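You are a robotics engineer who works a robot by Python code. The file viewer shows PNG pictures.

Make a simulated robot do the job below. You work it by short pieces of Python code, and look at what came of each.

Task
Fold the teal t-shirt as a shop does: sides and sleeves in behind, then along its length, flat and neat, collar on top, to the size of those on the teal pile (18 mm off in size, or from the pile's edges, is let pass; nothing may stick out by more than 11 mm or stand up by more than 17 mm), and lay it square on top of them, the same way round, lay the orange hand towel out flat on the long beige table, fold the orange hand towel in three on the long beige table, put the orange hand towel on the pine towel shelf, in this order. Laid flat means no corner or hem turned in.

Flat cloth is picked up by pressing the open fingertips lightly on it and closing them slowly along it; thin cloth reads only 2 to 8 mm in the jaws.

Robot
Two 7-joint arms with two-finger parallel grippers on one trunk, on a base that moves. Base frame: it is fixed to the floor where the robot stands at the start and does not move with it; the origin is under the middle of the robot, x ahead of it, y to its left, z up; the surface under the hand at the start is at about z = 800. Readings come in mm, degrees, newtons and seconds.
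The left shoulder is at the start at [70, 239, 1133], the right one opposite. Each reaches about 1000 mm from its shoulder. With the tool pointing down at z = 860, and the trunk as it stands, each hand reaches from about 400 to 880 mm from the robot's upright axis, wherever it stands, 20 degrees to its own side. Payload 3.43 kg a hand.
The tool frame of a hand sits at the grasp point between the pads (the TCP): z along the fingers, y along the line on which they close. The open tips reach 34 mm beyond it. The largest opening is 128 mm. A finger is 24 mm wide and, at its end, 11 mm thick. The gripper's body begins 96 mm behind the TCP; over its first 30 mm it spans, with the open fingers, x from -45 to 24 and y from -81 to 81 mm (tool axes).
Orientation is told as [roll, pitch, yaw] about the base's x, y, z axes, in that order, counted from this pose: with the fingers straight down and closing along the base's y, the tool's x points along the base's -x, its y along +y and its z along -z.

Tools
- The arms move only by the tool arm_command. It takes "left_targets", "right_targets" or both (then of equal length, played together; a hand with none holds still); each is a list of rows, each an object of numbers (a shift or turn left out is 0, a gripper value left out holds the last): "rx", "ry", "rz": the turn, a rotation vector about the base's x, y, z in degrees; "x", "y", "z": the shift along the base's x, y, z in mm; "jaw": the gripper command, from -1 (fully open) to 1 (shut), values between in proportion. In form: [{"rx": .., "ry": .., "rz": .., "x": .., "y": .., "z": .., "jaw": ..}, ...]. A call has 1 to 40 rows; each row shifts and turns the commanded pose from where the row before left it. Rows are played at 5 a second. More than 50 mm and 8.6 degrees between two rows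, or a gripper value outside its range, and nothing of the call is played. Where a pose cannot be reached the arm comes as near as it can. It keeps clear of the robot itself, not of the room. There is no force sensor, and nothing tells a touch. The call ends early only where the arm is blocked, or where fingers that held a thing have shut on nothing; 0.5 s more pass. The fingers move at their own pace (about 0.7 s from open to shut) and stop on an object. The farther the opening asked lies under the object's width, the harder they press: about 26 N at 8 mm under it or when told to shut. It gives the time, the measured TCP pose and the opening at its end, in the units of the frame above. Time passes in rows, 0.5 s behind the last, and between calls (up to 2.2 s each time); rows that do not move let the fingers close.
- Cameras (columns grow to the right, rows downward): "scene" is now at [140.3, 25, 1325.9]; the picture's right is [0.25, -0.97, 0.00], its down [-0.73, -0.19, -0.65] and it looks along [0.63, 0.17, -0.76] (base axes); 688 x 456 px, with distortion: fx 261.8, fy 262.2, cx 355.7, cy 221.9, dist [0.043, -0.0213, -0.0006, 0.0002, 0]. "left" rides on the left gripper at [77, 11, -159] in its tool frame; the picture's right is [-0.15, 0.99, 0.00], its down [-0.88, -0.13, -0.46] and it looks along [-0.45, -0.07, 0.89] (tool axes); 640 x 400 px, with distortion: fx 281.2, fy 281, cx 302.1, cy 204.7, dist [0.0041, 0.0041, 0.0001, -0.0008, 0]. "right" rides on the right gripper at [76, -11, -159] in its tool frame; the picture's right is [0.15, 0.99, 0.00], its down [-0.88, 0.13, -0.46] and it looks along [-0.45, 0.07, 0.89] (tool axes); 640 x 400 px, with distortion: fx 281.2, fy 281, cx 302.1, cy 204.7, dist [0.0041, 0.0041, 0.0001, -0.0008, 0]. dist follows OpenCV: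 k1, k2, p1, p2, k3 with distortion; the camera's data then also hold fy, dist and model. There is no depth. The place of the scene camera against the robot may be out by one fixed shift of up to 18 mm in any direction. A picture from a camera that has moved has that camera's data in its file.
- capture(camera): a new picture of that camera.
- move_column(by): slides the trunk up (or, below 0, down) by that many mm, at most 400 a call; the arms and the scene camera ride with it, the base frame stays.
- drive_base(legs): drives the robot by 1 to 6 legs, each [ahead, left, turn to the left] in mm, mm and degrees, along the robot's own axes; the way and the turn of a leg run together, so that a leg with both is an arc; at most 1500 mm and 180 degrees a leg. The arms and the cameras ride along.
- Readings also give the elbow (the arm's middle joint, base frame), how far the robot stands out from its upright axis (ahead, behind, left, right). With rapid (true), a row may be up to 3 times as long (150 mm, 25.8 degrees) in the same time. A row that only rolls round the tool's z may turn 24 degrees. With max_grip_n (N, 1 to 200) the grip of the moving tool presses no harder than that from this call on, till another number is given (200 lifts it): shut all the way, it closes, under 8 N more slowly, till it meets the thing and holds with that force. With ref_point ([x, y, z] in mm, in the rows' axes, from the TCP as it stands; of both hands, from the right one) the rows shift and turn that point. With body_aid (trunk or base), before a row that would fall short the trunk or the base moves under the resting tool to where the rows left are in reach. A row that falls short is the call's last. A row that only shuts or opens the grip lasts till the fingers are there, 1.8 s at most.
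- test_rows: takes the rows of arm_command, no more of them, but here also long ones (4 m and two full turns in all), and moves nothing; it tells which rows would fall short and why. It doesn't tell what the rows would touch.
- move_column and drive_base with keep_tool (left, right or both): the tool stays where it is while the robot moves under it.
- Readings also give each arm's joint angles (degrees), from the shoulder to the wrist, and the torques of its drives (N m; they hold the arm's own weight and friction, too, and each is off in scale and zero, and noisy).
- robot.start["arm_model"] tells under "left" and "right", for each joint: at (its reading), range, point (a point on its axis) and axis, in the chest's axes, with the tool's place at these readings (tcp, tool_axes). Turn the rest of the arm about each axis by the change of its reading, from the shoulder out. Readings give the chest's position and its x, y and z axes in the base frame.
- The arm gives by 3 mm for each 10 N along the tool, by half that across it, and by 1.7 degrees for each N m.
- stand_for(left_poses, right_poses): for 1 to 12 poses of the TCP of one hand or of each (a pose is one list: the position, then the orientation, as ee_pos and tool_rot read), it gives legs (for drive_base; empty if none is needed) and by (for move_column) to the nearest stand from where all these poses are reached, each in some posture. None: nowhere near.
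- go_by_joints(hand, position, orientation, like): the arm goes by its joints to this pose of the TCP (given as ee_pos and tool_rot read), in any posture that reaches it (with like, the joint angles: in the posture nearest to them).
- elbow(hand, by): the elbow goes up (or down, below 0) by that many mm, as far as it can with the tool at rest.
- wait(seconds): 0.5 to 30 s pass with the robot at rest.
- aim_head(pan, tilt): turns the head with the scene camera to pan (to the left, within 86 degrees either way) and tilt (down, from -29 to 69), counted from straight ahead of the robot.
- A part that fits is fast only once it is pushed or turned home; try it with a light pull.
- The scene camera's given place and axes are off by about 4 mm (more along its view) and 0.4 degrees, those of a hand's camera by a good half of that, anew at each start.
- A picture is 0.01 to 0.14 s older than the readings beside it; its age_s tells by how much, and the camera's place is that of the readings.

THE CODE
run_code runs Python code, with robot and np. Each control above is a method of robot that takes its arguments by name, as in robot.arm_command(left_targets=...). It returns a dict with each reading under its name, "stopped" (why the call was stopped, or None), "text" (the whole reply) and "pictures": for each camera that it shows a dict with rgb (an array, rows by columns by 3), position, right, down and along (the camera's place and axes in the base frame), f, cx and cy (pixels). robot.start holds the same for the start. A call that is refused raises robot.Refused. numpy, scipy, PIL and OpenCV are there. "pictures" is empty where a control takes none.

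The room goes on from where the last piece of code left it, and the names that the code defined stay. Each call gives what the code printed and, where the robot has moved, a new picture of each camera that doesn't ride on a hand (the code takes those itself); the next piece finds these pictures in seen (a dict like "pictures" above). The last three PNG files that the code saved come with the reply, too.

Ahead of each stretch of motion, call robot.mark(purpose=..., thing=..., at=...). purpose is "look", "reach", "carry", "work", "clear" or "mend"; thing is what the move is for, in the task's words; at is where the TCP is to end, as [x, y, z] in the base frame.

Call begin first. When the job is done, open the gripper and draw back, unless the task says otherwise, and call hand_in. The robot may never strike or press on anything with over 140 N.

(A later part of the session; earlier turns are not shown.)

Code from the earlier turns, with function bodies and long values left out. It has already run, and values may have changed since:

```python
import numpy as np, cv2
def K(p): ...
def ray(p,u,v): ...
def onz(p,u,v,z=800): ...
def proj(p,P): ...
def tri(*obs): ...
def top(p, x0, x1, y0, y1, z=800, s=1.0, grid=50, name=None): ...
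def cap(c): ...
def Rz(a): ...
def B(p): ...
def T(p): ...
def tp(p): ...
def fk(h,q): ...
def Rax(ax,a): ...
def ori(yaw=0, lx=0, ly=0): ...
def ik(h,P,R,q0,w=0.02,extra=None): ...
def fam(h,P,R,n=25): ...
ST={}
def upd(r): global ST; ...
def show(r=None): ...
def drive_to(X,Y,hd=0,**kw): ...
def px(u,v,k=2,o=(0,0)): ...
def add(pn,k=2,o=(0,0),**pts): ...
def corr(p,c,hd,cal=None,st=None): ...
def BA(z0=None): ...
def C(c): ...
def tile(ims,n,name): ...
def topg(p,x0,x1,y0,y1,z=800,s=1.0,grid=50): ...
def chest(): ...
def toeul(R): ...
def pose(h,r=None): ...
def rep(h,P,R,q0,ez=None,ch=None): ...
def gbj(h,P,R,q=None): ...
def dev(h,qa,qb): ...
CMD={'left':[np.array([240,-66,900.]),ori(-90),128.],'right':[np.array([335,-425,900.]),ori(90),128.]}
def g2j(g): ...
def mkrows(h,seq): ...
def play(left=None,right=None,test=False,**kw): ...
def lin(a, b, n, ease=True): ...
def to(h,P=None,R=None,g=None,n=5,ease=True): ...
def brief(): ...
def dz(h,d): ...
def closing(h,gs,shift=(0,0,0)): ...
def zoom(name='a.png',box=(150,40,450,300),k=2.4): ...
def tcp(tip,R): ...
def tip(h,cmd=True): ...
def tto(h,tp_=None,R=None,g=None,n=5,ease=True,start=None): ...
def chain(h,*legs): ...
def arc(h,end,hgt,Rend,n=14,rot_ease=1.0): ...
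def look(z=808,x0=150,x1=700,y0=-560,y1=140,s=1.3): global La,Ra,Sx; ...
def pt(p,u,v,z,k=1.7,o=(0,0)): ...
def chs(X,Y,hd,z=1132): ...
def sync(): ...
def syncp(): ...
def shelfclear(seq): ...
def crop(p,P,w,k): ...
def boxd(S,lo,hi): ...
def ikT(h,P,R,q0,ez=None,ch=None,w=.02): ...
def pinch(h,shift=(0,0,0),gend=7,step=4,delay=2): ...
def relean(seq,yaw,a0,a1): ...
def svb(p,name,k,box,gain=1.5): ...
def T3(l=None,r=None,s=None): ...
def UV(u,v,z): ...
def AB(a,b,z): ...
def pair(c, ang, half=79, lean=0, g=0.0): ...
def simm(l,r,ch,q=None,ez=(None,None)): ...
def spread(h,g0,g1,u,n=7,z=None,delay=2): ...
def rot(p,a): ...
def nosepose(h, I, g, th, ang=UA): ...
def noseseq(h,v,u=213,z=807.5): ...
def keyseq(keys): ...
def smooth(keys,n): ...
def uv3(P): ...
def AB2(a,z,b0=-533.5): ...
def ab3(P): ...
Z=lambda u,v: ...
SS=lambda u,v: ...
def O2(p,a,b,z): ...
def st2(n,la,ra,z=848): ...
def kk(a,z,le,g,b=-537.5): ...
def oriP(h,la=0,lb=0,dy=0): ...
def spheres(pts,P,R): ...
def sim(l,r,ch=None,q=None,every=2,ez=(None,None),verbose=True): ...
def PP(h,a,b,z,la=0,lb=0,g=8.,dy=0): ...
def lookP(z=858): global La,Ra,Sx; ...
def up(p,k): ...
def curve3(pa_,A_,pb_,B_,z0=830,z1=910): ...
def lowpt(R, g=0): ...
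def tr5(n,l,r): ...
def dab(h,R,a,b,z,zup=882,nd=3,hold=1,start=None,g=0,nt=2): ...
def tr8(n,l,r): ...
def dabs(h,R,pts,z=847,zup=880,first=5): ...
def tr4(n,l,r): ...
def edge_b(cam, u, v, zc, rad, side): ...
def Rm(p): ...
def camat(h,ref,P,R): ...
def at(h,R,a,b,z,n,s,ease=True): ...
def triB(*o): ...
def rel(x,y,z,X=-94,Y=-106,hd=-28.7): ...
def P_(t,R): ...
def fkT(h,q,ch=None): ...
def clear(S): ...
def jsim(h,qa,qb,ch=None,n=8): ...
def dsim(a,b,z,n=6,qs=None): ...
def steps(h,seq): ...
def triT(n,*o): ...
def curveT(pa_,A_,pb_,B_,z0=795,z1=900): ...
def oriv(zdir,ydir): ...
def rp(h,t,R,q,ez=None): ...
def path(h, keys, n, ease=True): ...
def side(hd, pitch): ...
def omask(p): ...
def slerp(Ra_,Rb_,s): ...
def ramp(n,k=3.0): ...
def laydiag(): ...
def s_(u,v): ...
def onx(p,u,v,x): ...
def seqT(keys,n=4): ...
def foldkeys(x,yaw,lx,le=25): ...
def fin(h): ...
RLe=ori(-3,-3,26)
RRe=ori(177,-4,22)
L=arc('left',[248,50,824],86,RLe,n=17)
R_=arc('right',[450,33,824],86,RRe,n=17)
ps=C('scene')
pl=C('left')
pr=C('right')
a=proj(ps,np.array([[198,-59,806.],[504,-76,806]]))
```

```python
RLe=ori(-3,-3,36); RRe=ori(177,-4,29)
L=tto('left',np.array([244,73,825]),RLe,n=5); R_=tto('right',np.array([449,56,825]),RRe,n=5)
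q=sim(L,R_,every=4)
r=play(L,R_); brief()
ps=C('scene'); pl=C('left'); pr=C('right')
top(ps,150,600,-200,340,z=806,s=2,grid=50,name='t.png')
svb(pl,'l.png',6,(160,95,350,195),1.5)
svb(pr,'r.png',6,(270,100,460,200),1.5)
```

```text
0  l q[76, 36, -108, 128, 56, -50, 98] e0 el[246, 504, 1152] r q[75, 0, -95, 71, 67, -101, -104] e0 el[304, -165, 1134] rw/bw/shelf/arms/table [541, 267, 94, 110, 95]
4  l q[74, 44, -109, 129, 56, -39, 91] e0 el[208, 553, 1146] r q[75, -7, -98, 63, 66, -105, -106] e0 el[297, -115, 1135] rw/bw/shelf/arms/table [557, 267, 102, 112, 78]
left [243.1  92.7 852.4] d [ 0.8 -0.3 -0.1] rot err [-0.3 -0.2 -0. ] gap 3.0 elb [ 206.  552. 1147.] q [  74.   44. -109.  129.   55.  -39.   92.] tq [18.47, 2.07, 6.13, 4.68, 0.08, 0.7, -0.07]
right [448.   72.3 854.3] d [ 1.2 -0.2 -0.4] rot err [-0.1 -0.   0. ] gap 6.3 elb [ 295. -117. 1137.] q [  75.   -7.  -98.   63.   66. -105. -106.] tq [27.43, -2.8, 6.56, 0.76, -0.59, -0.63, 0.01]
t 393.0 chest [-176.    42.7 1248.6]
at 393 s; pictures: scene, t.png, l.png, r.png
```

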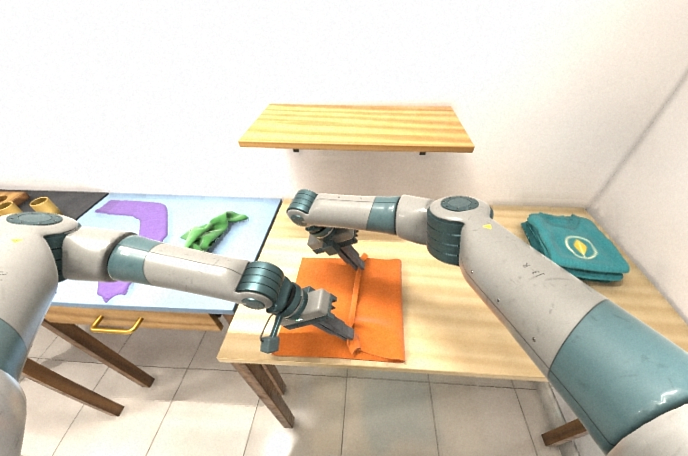

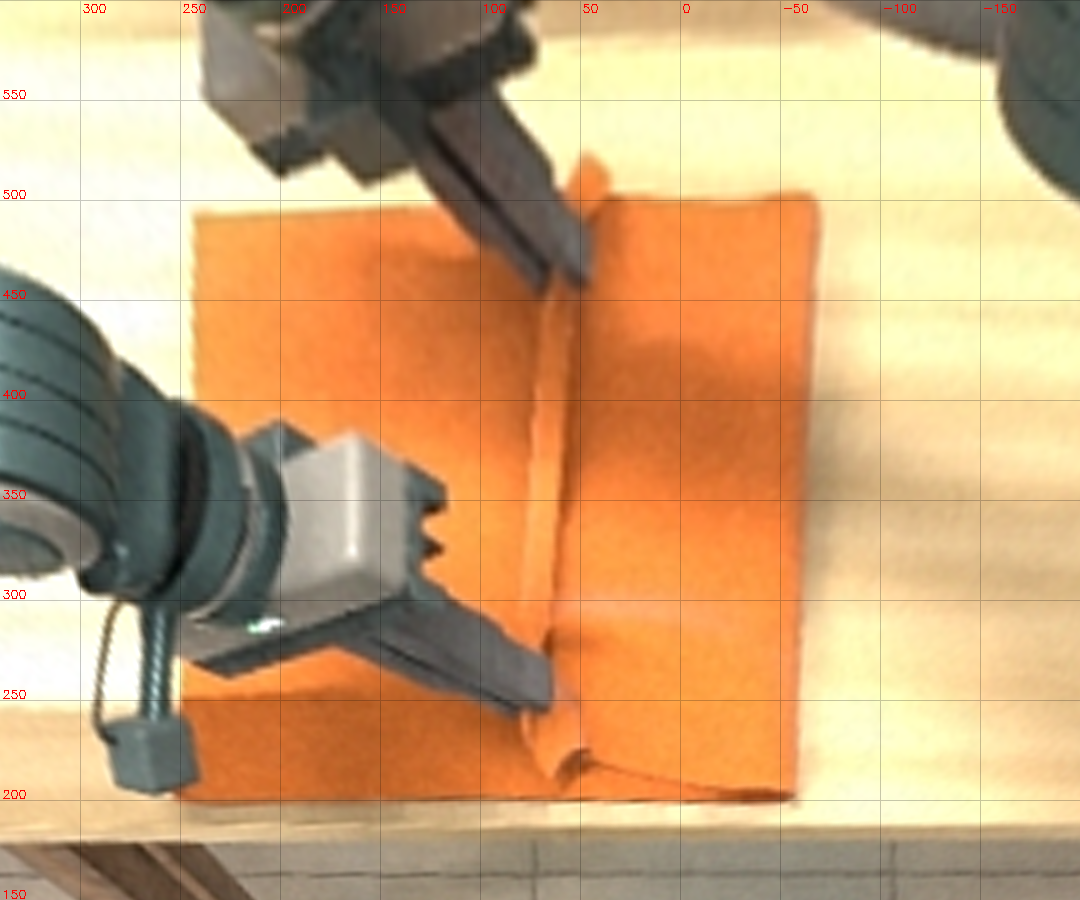

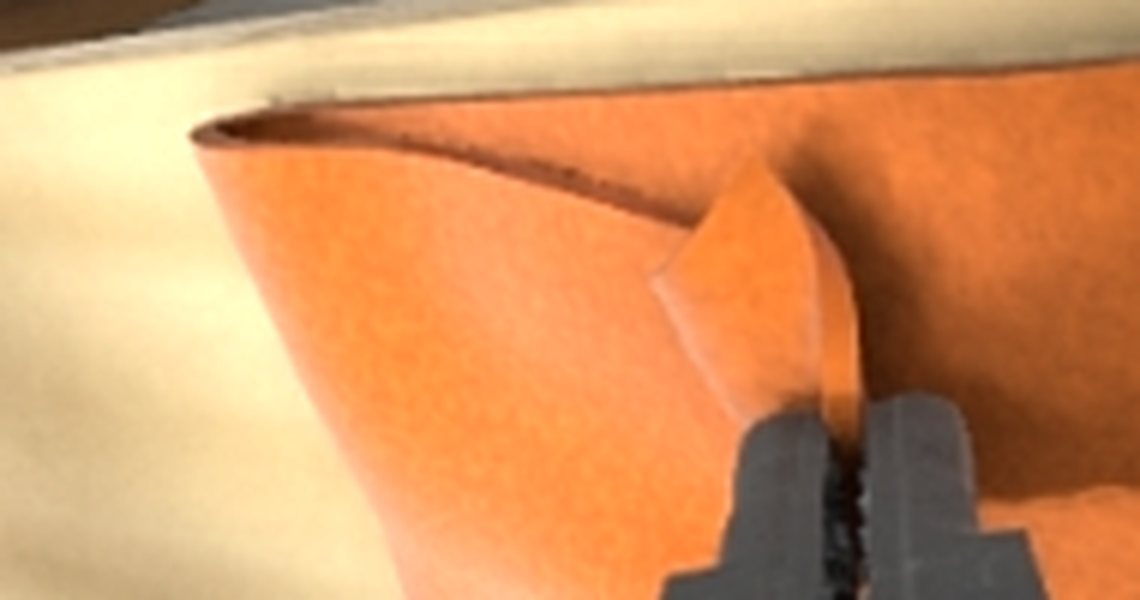

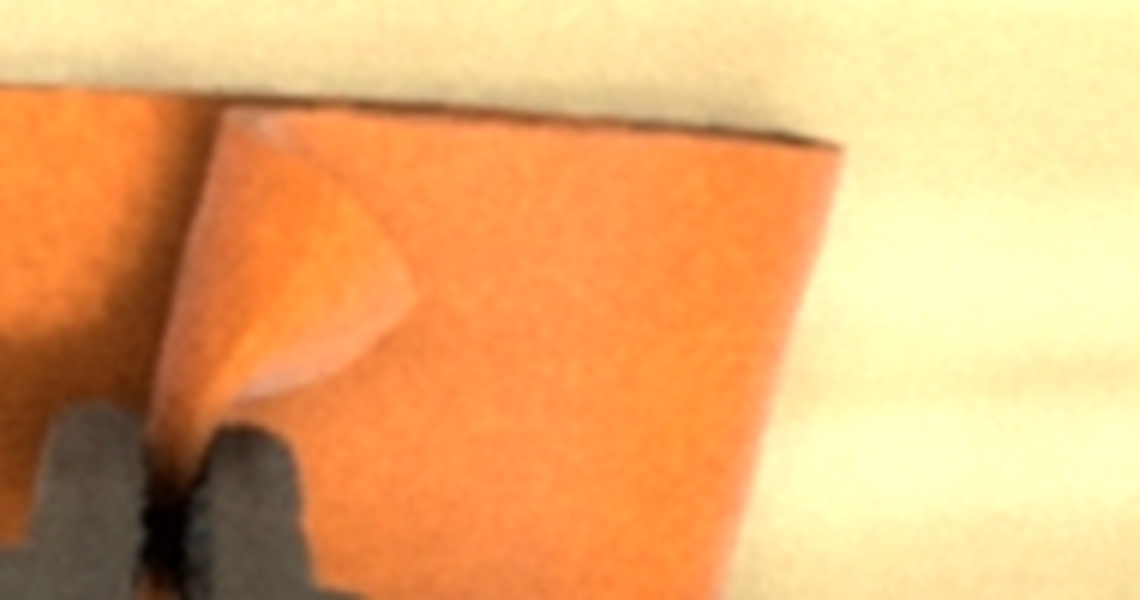

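```python
RLv=ori(-3,0,3); RRv=ori(177,-1,3)
def rel(h,x,y,Re,Rv,dy):
    return chain(h,dict(tp_=np.array([x,y+2,825]),g=26,n=1),dict(tp_=np.array([x,y+8,824]),n=2),dict(tp_=np.array([x,y+24,814]),R=Rv,n=5,ease=False),dict(tp_=np.array([x,y+dy,809.5]),n=3))
L=rel('left',244,73,RLe,RLv,40); R_=rel('right',449,56,RRe,RRv,44)
print(steps('left',L),steps('right',R_)); q=sim(L,R_,every=5)
r=play(L,R_); brief()
ps=C('scene'); pl=C('left'); pr=C('right')
top(ps,150,600,-200,340,z=806,s=2,grid=50,name='t.png')
svb(pl,'l.png',4,(120,70,400,230),1.5)
svb(pr,'r.png',4,(220,70,500,230),1.5)
```

```text
(np.float64(7.0), np.float64(6.6)) (np.float64(8.7), np.float64(5.2))
0  l q[74, 44, -109, 129, 56, -39, 91] e0 el[208, 554, 1148] r q[75, -7, -98, 62, 66, -105, -106] e0 el[296, -112, 1135] rw/bw/shelf/arms/table [558, 267, 102, 112, 78]
5  l q[82, 33, -112, 128, 63, -58, 99] e0 el[264, 486, 1183] r q[73, 0, -91, 71, 68, -96, -106] e0 el[302, -170, 1125] rw/bw/shelf/arms/table [538, 262, 84, 112, 107]
10  l q[85, 26, -115, 125, 69, -68, 101] e0 el[288, 440, 1199] r q[71, 3, -87, 72, 69, -89, -107] e0 el[298, -189, 1111] rw/bw/shelf/arms/table [520, 258, 80, 108, 114]
left [244.5 114.5 843.7] d [ 0.5 -0.3  0.2] rot err [-0.3  0.2 -0. ] gap 25.7 elb [ 284.  442. 1197.] q [  84.   26. -114.  125.   69.  -69.  101.] tq [22.0, 0.44, 6.64, 2.2, -0.02, -0.01, -0.07]
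right [449.9 101.7 843.3] d [ 1.5 -0.1 -0.1] rot err [-0.3  0.1 -0.1] gap 26.1 elb [ 295. -189. 1112.] q [  71.    3.  -86.   73.   69.  -89. -107.] tq [26.3, -2.5, 7.58, 2.49, -0.12, -0.13, 0.01]
t 395.8 chest [-175.7   41.7 1249.5]
at 396 s; pictures: scene, t.png, l.png, r.png
```

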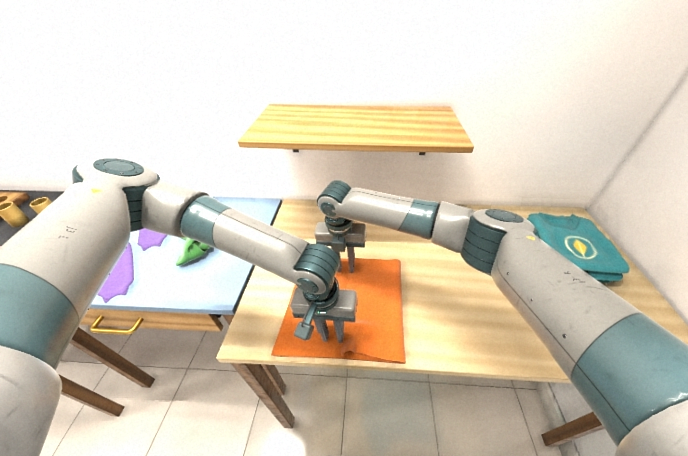

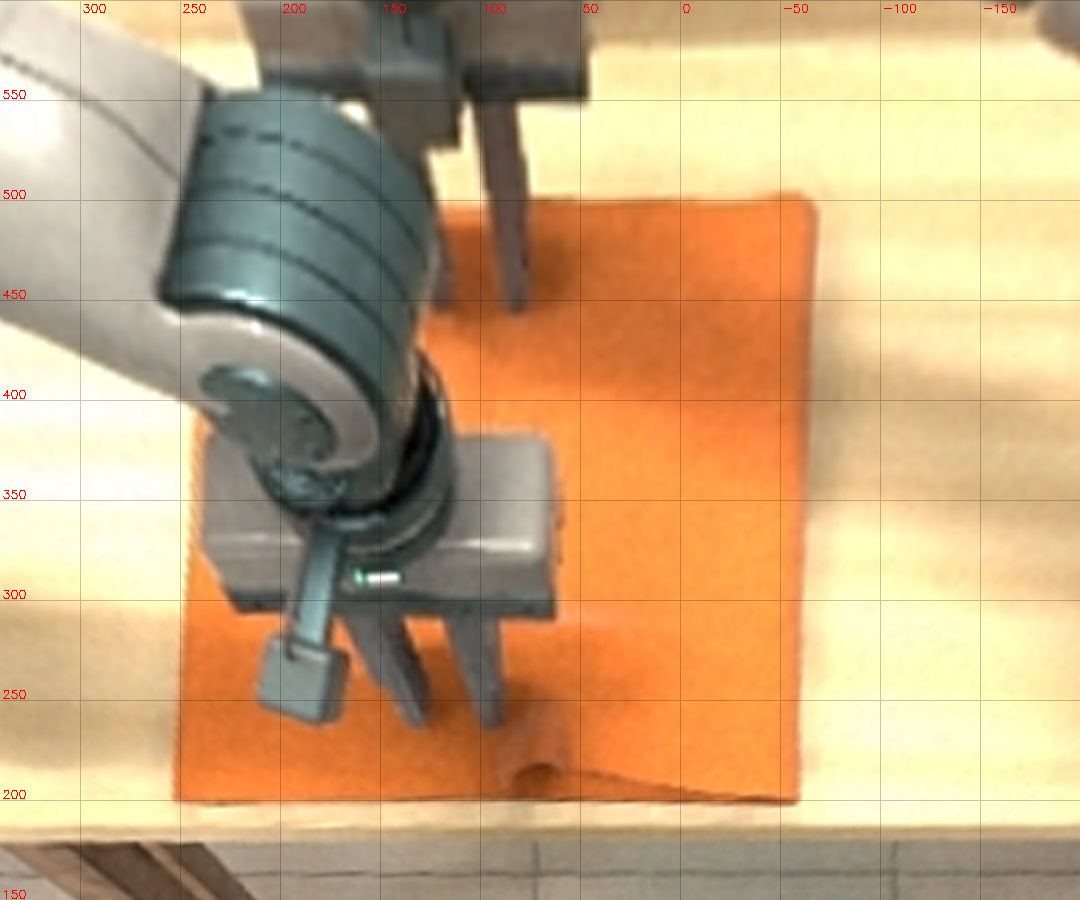

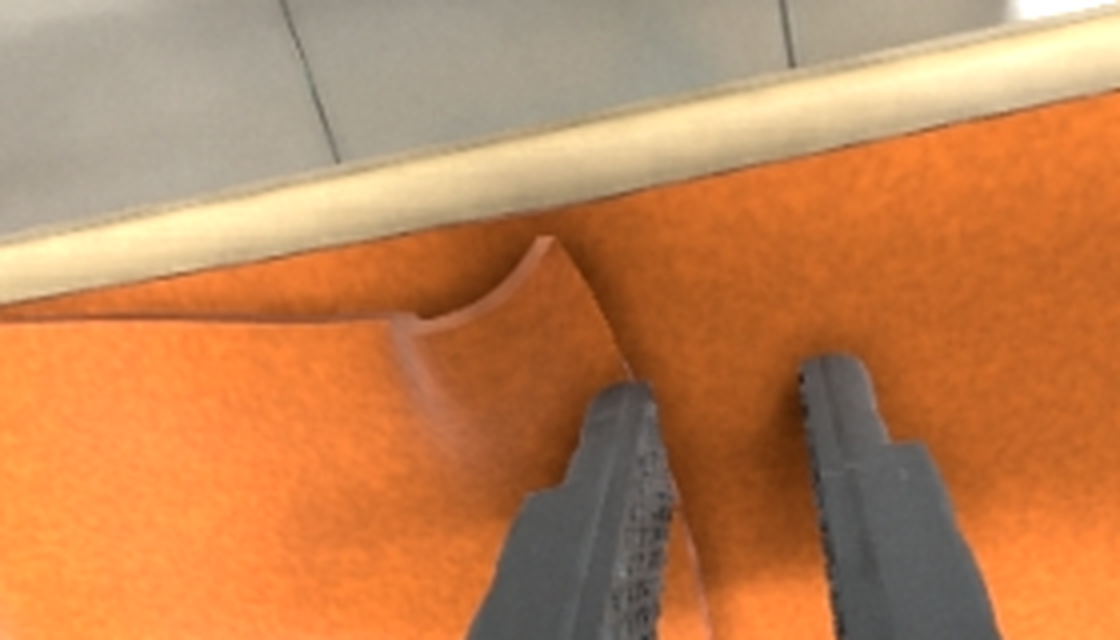

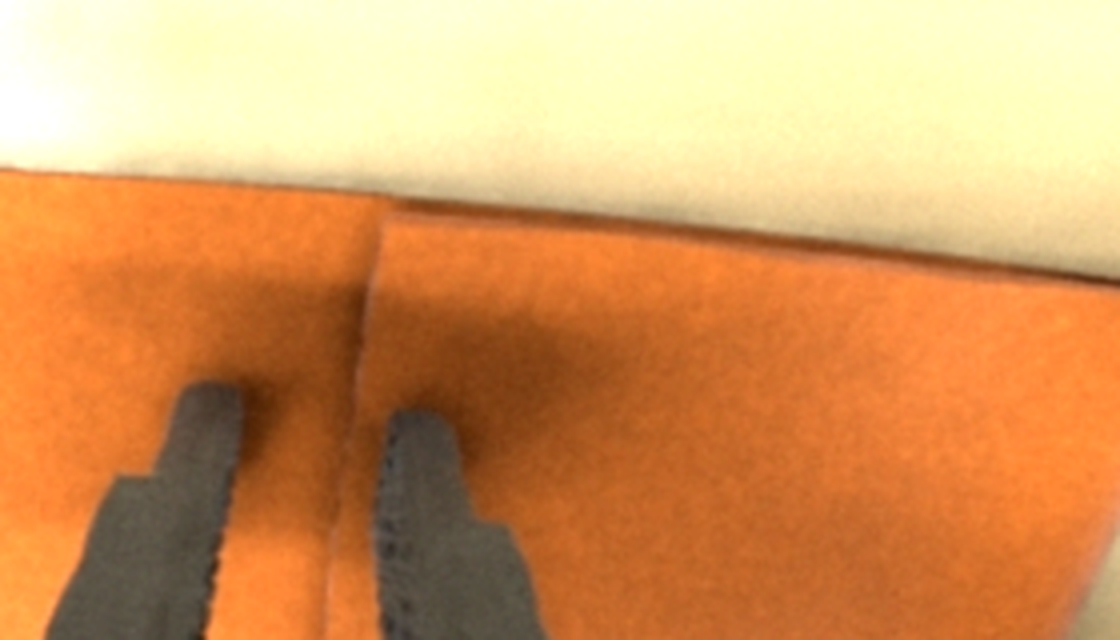

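```python
RLg=ori(-2.3,0,3.5); RRg=ori(177.7,0,3.5)
robot.mark(purpose='reach',thing='orange hand towel',at=B(tcp([243,243.5,801.2],RLg)).tolist())
L=path('left',[(np.array([244,130,835]),RLg,30),(np.array([243,243,840]),RLg,36)],8)
R_=path('right',[(np.array([449,118,835]),RRg,30),(np.array([448,235,840]),RRg,36)],8)
print(steps('left',L),steps('right',R_)); q=sim(L,R_,every=4)
rp('right',(448,235,801),RRg,q['right']) if False else None
r=play(L+[(tcp([243,243,801],RLg),RLg,36)],R_+[(tcp([448,235,801],RRg),RRg,36)],test=True)
```

```text
(np.float64(26.7), np.float64(0.5)) (np.float64(27.4), np.float64(0.7))
0  l q[85, 27, -114, 126, 70, -69, 100] e0 el[285, 447, 1202] r q[72, 2, -86, 72, 70, -90, -108] e0 el[299, -185, 1115] rw/bw/shelf/arms/table [524, 257, 74, 109, 122]
4  l q[89, 38, -115, 131, 71, -68, 94] e0 el[248, 520, 1226] r q[73, -8, -85, 60, 71, -91, -110] e0 el[294, -105, 1132] rw/bw/shelf/arms/table [559, 253, 61, 109, 143]
7  l q[90, 47, -117, 132, 71, -67, 87] e0 el[207, 572, 1235] r q[74, -18, -86, 46, 71, -89, -113] e0 el[274, -37, 1141] rw/bw/shelf/arms/table [580, 255, 63, 103, 144]
every row is in reach
at 396 s; pictures: scene
```

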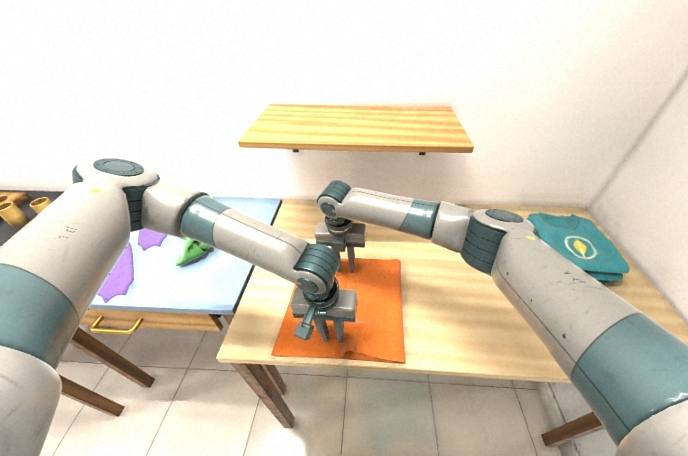

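```python
robot.mark(purpose='work',thing='orange hand towel',at=B(tcp([208,120,810],RLv)).tolist())
La=path('left',[(np.array([238,95,810.5]),RLv,26),(np.array([213,94,810]),RLv,26),(np.array([208,120,809.5]),RLv,26)],9)
Ra=tto('right',np.array([449,110,830]),n=9)
sv={h:CMD[h] for h in CMD}; CMD['left']=list(La[-1]); CMD['right']=list(Ra[-1])
Lb=path('left',[(np.array([214,140,833]),RLg,30),(np.array([243,243,840]),RLg,36)],8)
Rb=path('right',[(np.array([449,130,838]),RRg,30),(np.array([448,235,840]),RRg,36)],8)
CMD.update(sv)
sim(La+Lb,Ra+Rb,verbose=False)
r=play(La+Lb,Ra+Rb); brief()
ps=C('scene'); pl=C('left'); pr=C('right')
top(ps,150,600,-200,340,z=806,s=2,grid=50,name='t.png')
top(pl,170,300,40,290,z=803.5,s=4,grid=10,name='t0.png')
top(pr,380,520,40,290,z=803.5,s=4,grid=10,name='t1.png')
```

```text
min rw/bw/shelf/arms/table [520. 252.  60. 103. 114.]
left [243.3 245.1 874. ] d [0.3 0.  0.1] rot err [-0.2  0.1 -0.1] gap 35.0 elb [ 206.  570. 1237.] q [  90.   46. -118.  133.   71.  -66.   87.] tq [19.71, -0.16, 6.24, 3.08, -0.08, -0.12, -0.01]
right [449.2 237.7 873.5] d [ 1.2  0.6 -0.4] rot err [0.  0.1 0.2] gap 35.3 elb [ 273.  -39. 1144.] q [  74.  -18.  -86.   47.   71.  -89. -113.] tq [26.44, -3.78, 6.0, 2.28, -0.05, -0.33, -0.03]
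t 399.9 chest [-176.    43.4 1249.9]
at 400 s; pictures: scene, t.png, t0.png, t1.png
```

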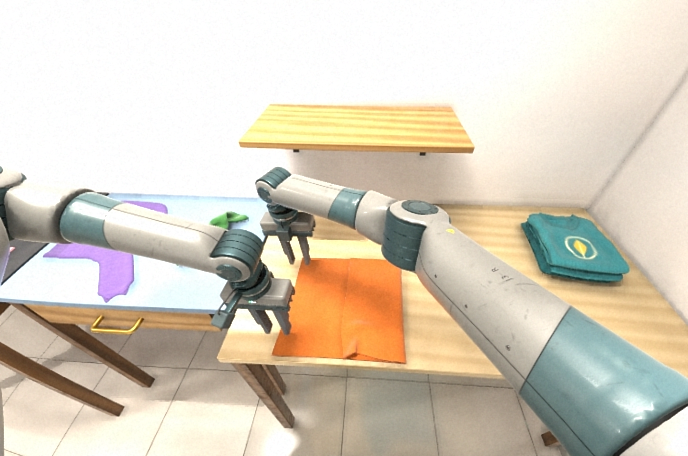

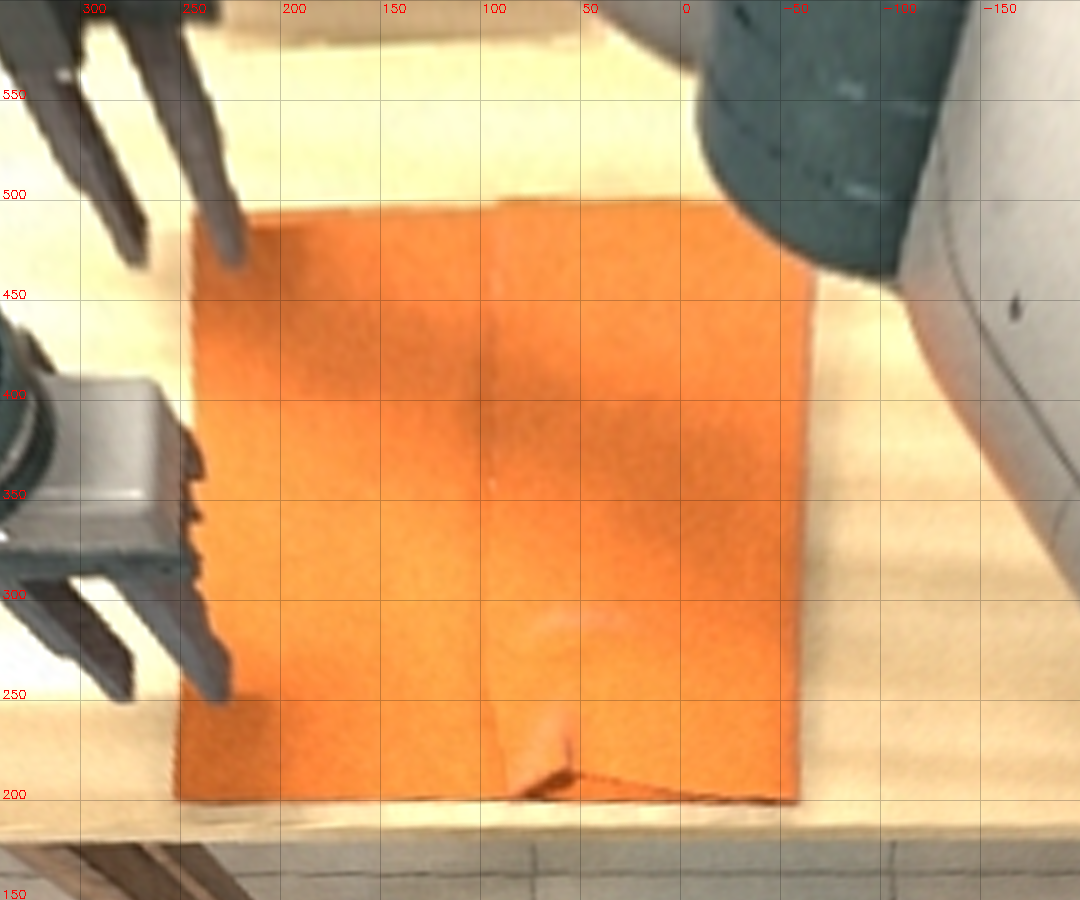

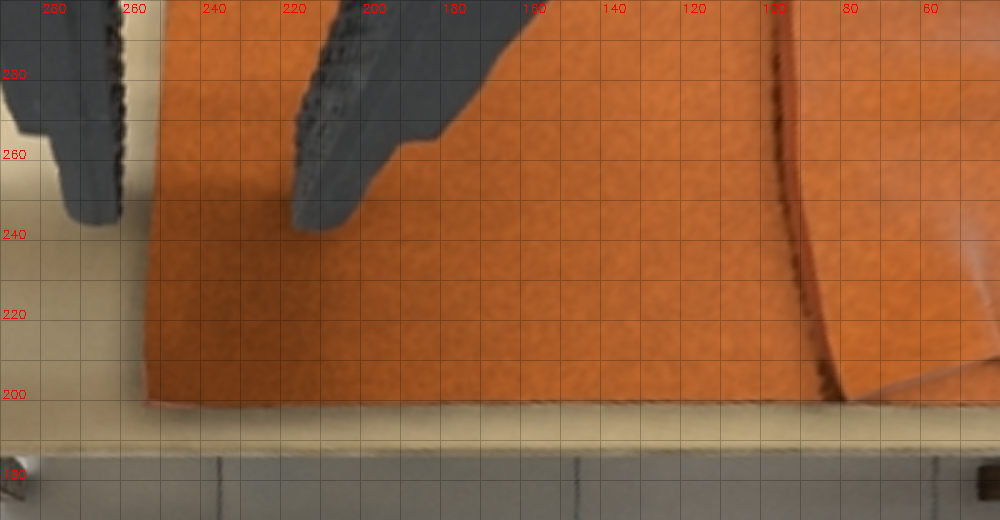

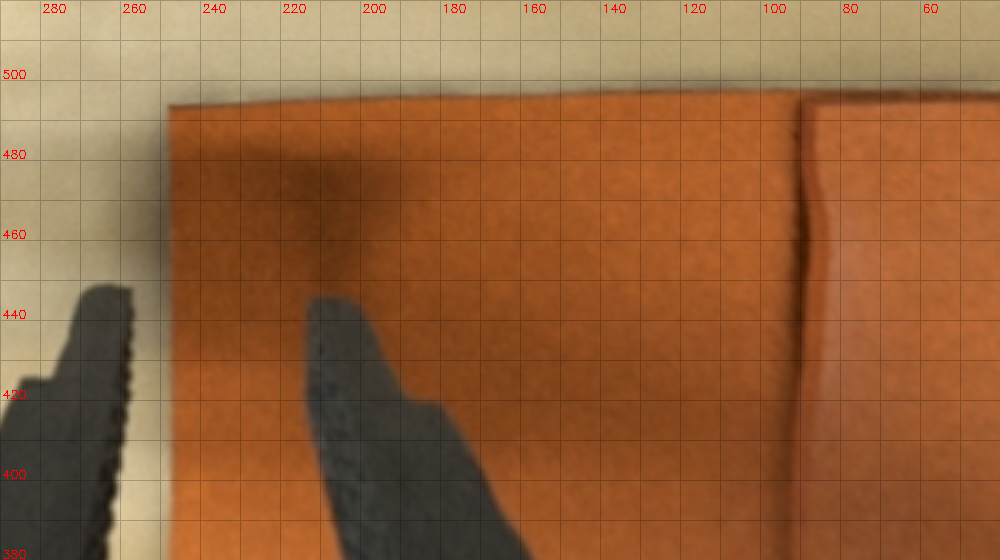

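```python
a=proj(pl,np.array([[212,58,812.]]))[0]; print(a)
u,v=int(a[0]),int(a[1])
svb(pl,'l.png',10,(u-55,max(v-35,0),u+55,v+45),1.5)
a=proj(ps,np.array([[212,58,812.]]))[0]; u,v=int(a[0]),int(a[1])
svb(ps,'s0.png',16,(u-30,v-25,u+35,v+15),0.85)
```

```text
[ 89.20503901 163.81266256]
at 400 s; pictures: l.png, s0.png
```

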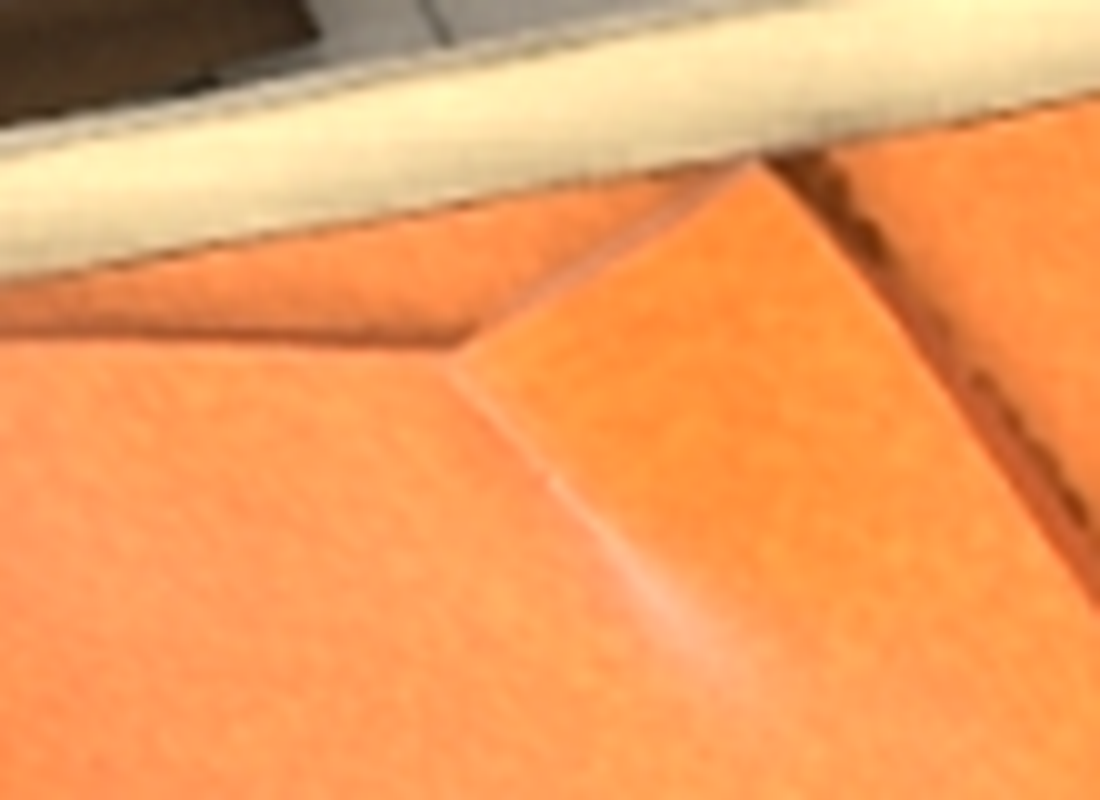

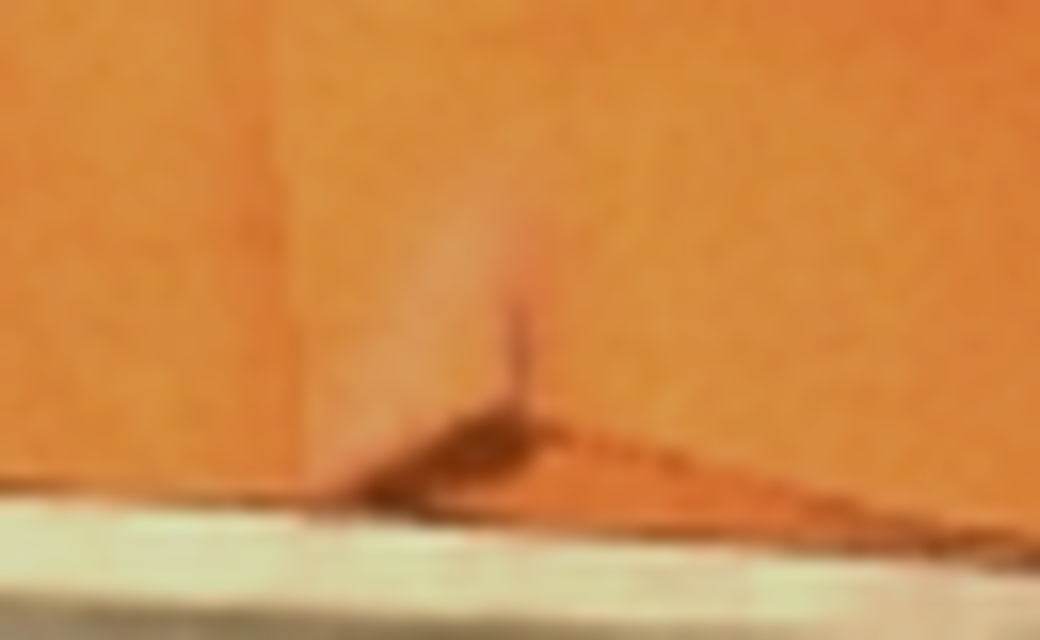

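```python
RLg=ori(-2.3,0,3.5); RRg=ori(179,0,3.5)
cl=np.array([243,243,801.2]); cr=np.array([449,238,801.3])
r=play(chain('left',dict(tp_=cl+[0,0,7],R=RLg,n=3),dict(tp_=cl,n=2)),chain('right',dict(tp_=cr+[0,0,7],R=RRg,n=3),dict(tp_=cr,n=2))); brief()
ui=np.array([-0.03,-1,0])
r=play(pinch('left',shift=ui,gend=5,step=5),pinch('right',shift=ui,gend=5,step=5)); brief()
if r['stopped']:
    sync()
    def fin(h,sg):
        P,R,g=CMD[h]; g0=ST[h+'_opening'] if h+'_opening' in ST else 20
        return [(P+[0,0,-1.4],R,15.),(P+[0,1.5*sg,-1.4],R,0.),(P+[0,2.5*sg,-1.4],R,0.),(P+[0,2.55*sg,-1.4],R,0.)]
    print([k for k in ST if 'open' in k or 'grip' in k])
pl=C('left'); pr=C('right')
svb(pl,'l.png',5,(220,100,400,230),1.5)
svb(pr,'r.png',5,(220,100,400,230),1.5)
svb(C('scene'),'s0.png',5,(240,230,440,380),0.95)
```

```text
left [243.7 244.7 836.6] d [ 0.7 -0.4  1.5] rot err [-0.2  0.1 -0.1] gap 34.6 elb [ 210.  564. 1215.] q [  86.   45. -120.  130.   66.  -64.   88.] tq [18.09, 0.5, 4.68, 2.44, 0.06, 0.1, -0.1]
right [450.6 240.7 836.2] d [1.6 0.6 1. ] rot err [-0.2  0.3 -0.2] gap 35.3 elb [ 260.  -22. 1127.] q [  71.  -20.  -87.   41.   70.  -86. -118.] tq [23.82, -5.19, 4.28, 1.59, -0.17, 0.06, -0.09]
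t 401.2 chest [-176.7   43.3 1250.2]
left [242.9 228.9 836.9] d [ 0.3 -0.6  1.8] rot err [-0.3  0.2 -0.1] gap 6.6 elb [ 219.  552. 1210.] q [  86.   43. -119.  130.   66.  -65.   89.] tq [17.78, 1.1, 3.9, 2.36, 0.2, -0.43, -0.07]
right [449.  226.8 838.7] d [0.5 2.3 3.5] rot err [0.  0.1 0.3] gap 5.9 elb [ 268.  -45. 1123.] q [  71.  -17.  -87.   46.   69.  -87. -116.] tq [22.07, -1.56, 3.4, 0.36, -0.66, -0.45, -0.03]
t 408.4 chest [-177.4   43.  1250.1]
at 408 s; pictures: scene, l.png, r.png, s0.png
```

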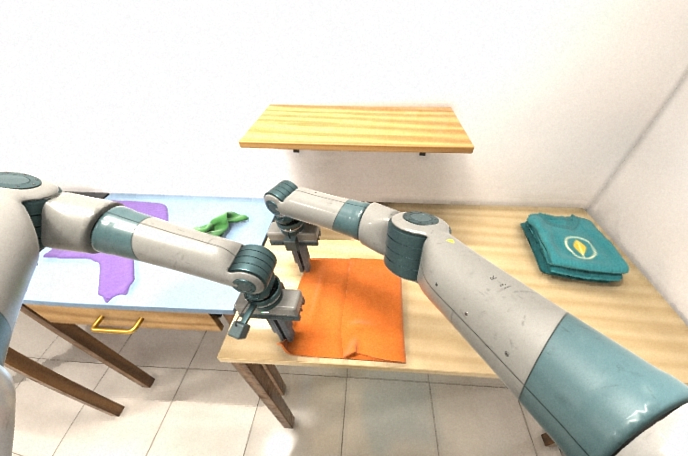

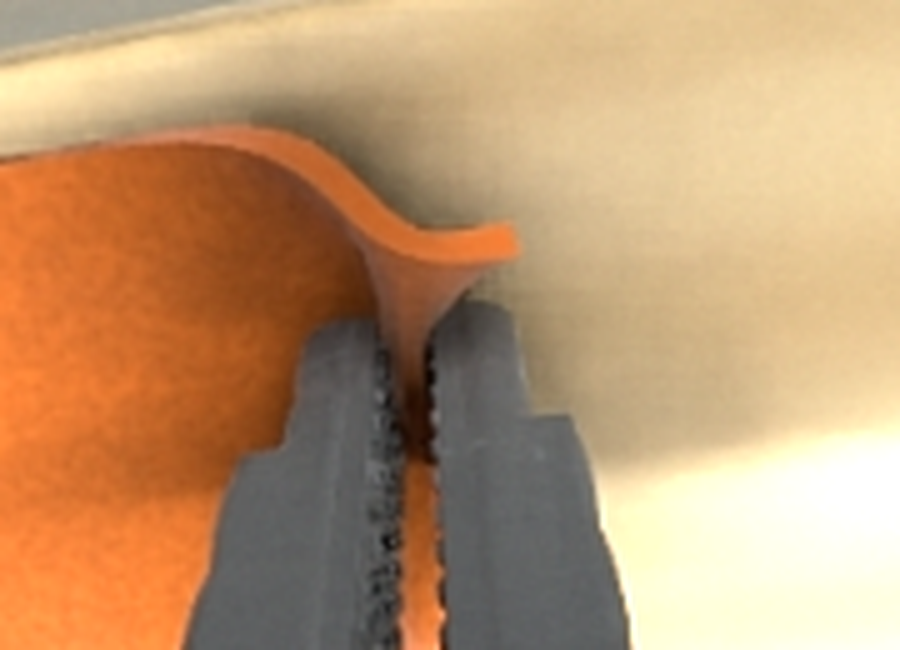

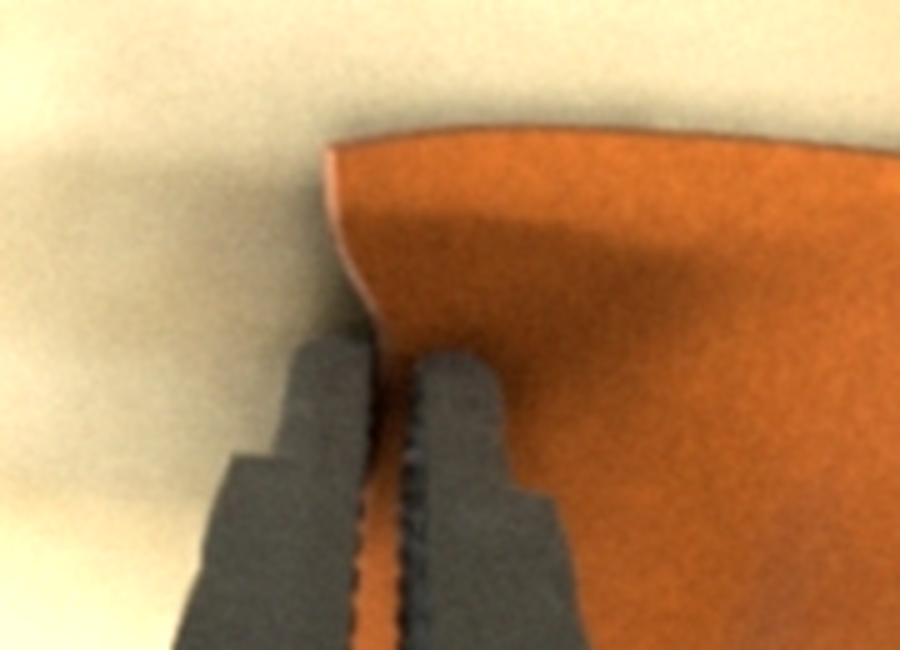

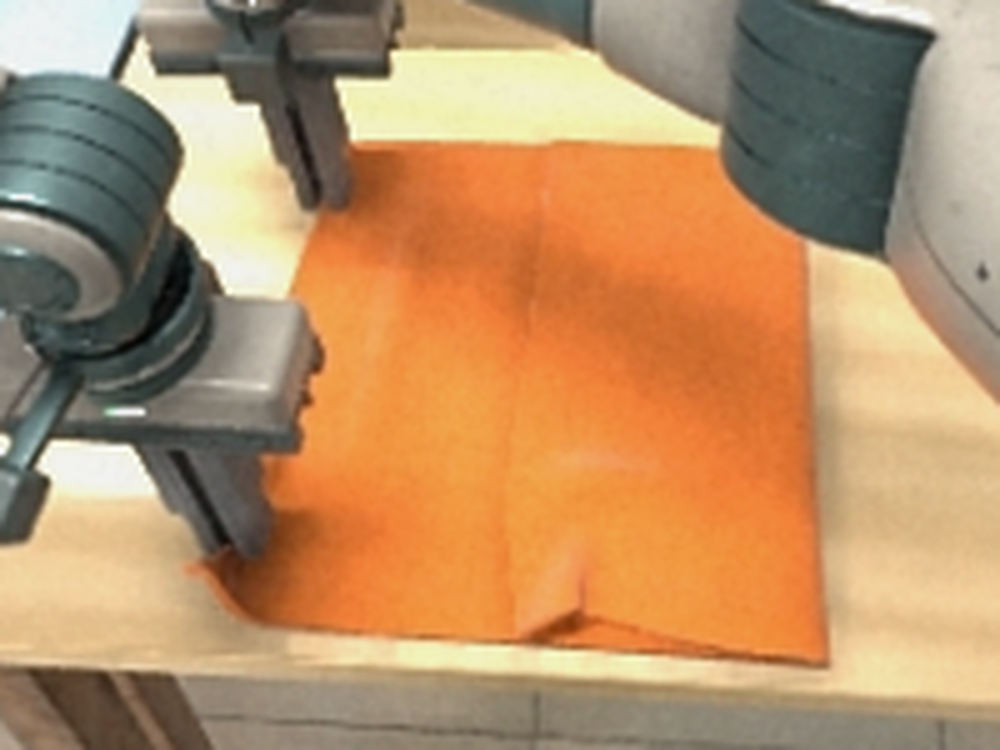

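```python
RLe=ori(-2.3,-2,-24); RRe=ori(178,-3,-30)
L=arc('left',[243,-22,832],84,RLe,n=17); R_=arc('right',[449,-40,832],82,RRe,n=17)
print(steps('left',L),steps('right',R_)); q=sim(L,R_,every=2)
robot.mark(purpose='work',thing='orange hand towel',at=B(L[-1][0]).tolist())
r=play(L[:3],R_[:3]); brief()
pl=C('left'); pr=C('right')
svb(pl,'l.png',5,(220,100,400,230),1.5)
svb(pr,'r.png',5,(220,100,400,230),1.5)
svb(C('scene'),'s0.png',5,(240,230,440,380),0.95)
```

```text
(np.float64(30.1), np.float64(2.0)) (np.float64(31.8), np.float64(2.5))
0  l q[87, 43, -118, 130, 67, -66, 90] e0 el[225, 549, 1215] r q[71, -15, -86, 48, 69, -87, -115] e0 el[274, -54, 1123] rw/bw/shelf/arms/table [576, 255, 76, 102, 115]
2  l q[89, 40, -117, 131, 70, -70, 93] e0 el[240, 531, 1232] r q[72, -11, -84, 57, 70, -87, -112] e0 el[287, -89, 1127] rw/bw/shelf/arms/table [565, 256, 65, 107, 141]
4  l q[92, 33, -115, 132, 75, -75, 98] e0 el[266, 491, 1252] r q[73, -3, -81, 68, 72, -87, -109] e0 el[299, -144, 1130] rw/bw/shelf/arms/table [548, 257, 60, 112, 167]
6  l q[95, 24, -112, 129, 81, -79, 103] e0 el[295, 425, 1270] r q[73, 6, -78, 80, 73, -87, -108] e0 el[302, -215, 1129] rw/bw/shelf/arms/table [496, 258, 43, 113, 186]
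8  l q[95, 13, -110, 122, 87, -82, 107] e0 el[315, 346, 1278] r q[71, 16, -75, 89, 75, -84, -110] e0 el[289, -291, 1122] rw/bw/shelf/arms/table [427, 259, 36, 113, 191]
10  l q[94, 3, -110, 114, 90, -85, 108] e0 el[320, 272, 1271] r q[68, 25, -72, 94, 77, -80, -115] e0 el[264, -355, 1109] rw/bw/shelf/arms/table [370, 261, 46, 113, 178]
12  l q[92, -4, -111, 106, 91, -87, 107] e0 el[316, 217, 1254] r q[64, 31, -70, 95, 79, -76, -120] e0 el[237, -396, 1092] rw/bw/shelf/arms/table [332, 262, 69, 108, 151]
14  l q[90, -9, -113, 100, 91, -89, 106] e0 el[309, 183, 1234] r q[60, 34, -69, 95, 80, -71, -126] e0 el[216, -416, 1076] rw/bw/shelf/arms/table [315, 263, 81, 104, 121]
16  l q[88, -11, -115, 96, 90, -89, 106] e0 el[304, 167, 1220] r q[57, 35, -68, 93, 81, -68, -129] e0 el[205, -422, 1063] rw/bw/shelf/arms/table [310, 264, 95, 101, 96]
left [243.1 217.7 870. ] d [0.7 0.5 0.3] rot err [-0.3  0.1 -0. ] gap 5.9 elb [ 238.  530. 1235.] q [  90.   40. -118.  132.   70.  -70.   94.] tq [20.72, -0.87, 6.68, 2.66, 0.13, -0.19, -0.01]
right [449.2 212.1 868.7] d [ 0.9  0.9 -0.3] rot err [-0.1  0.   0. ] gap 3.0 elb [ 288.  -92. 1132.] q [  73.  -10.  -85.   58.   72.  -87. -111.] tq [27.13, -3.03, 7.1, 2.03, 0.0, -0.27, -0.08]
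t 409.6 chest [-175.8   43.  1249. ]
at 410 s; pictures: scene, l.png, r.png, s0.png
```

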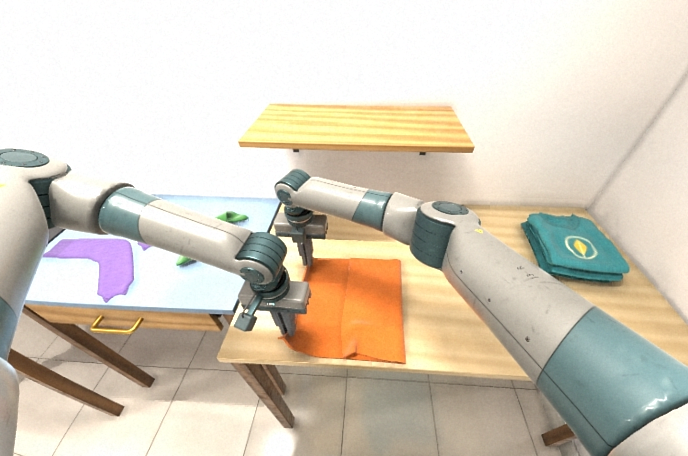

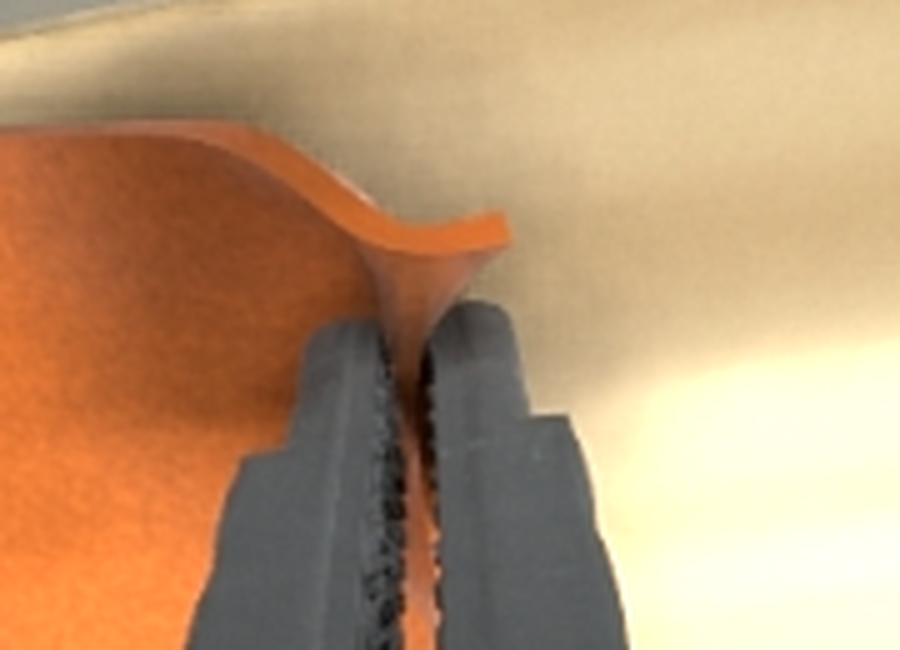

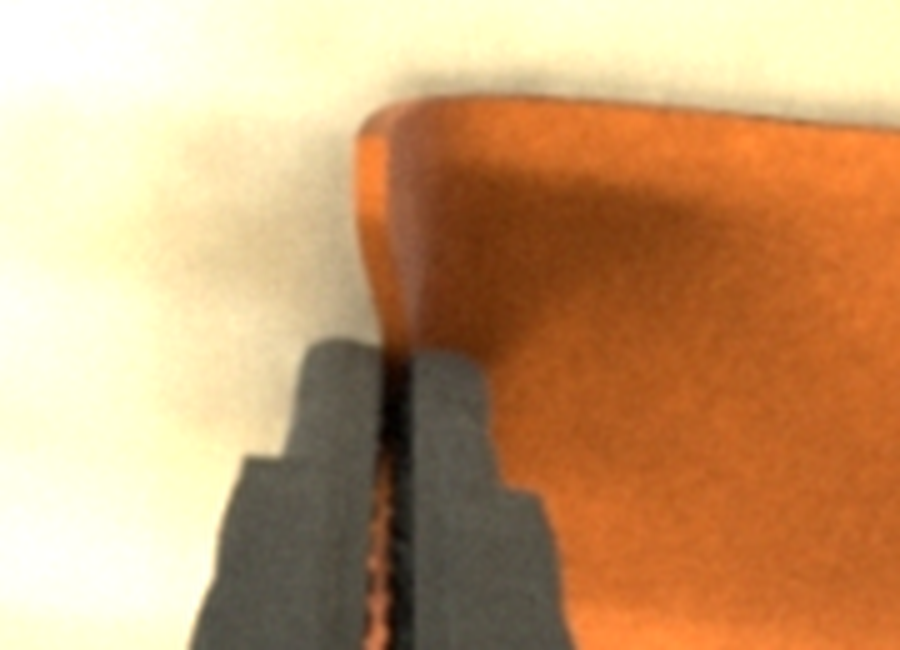

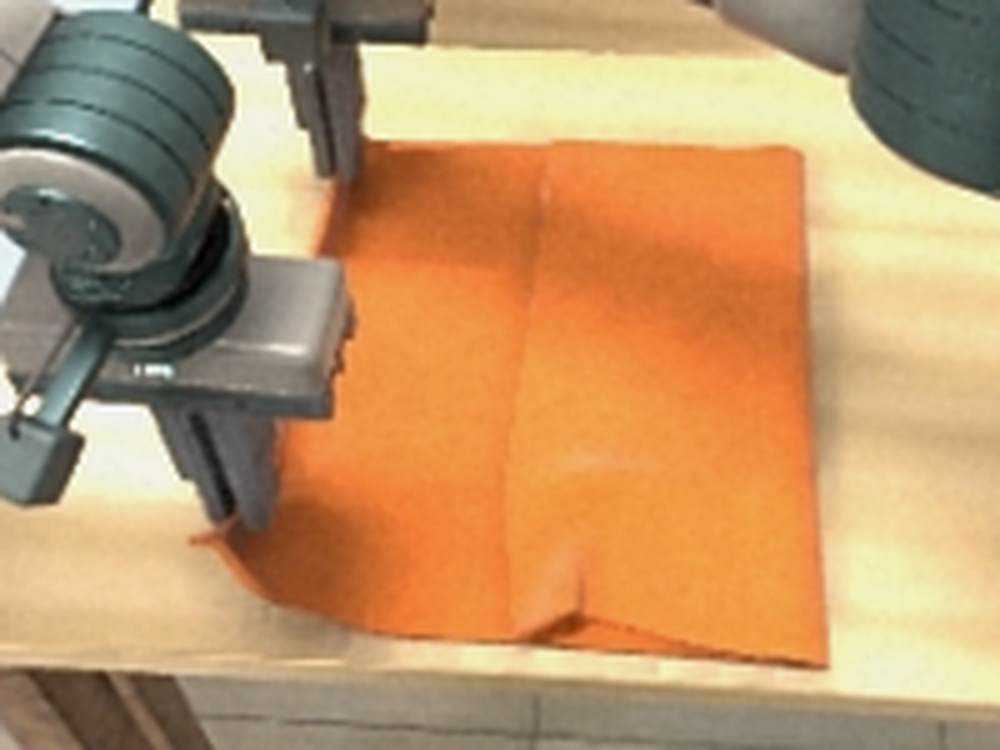

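```python
w=np.linspace(0,1,14)
L2=[(P+np.array([0,7*s,0]),R,g) for (P,R,g),s in zip(L[3:],w)]
R2=[(P+np.array([0,6*s,0]),R,g) for (P,R,g),s in zip(R_[3:],w)]
r=play(L2,R2); brief()
ps=C('scene'); pl=C('left'); pr=C('right')
top(ps,150,600,-200,340,z=810,s=2,grid=50,name='t.png')
svb(pl,'l.png',2,(0,0,640,400),1.3)
svb(pr,'r.png',2,(0,0,640,400),1.3)
```

```text
left [242.2 -28.9 863.3] d [ 0.3 -0.1  0.3] rot err [-0.3 -0.1 -0.1] gap 4.0 elb [ 305.  174. 1225.] q [  88.  -10. -116.   98.   90.  -88.  107.] tq [23.2, 0.1, 7.61, 0.94, 0.27, -0.56, -0.07]
right [448.  -50.4 861.1] d [ 0.7  0.6 -0.3] rot err [-0.  -0.2  0. ] gap 3.0 elb [ 207. -421. 1068.] q [  59.   35.  -70.   94.   81.  -66. -127.] tq [23.93, 3.3, 8.31, 3.28, 0.13, 0.35, 0.03]
t 413.7 chest [-175.9   39.2 1249.3]
at 414 s; pictures: scene, t.png, l.png, r.png
```

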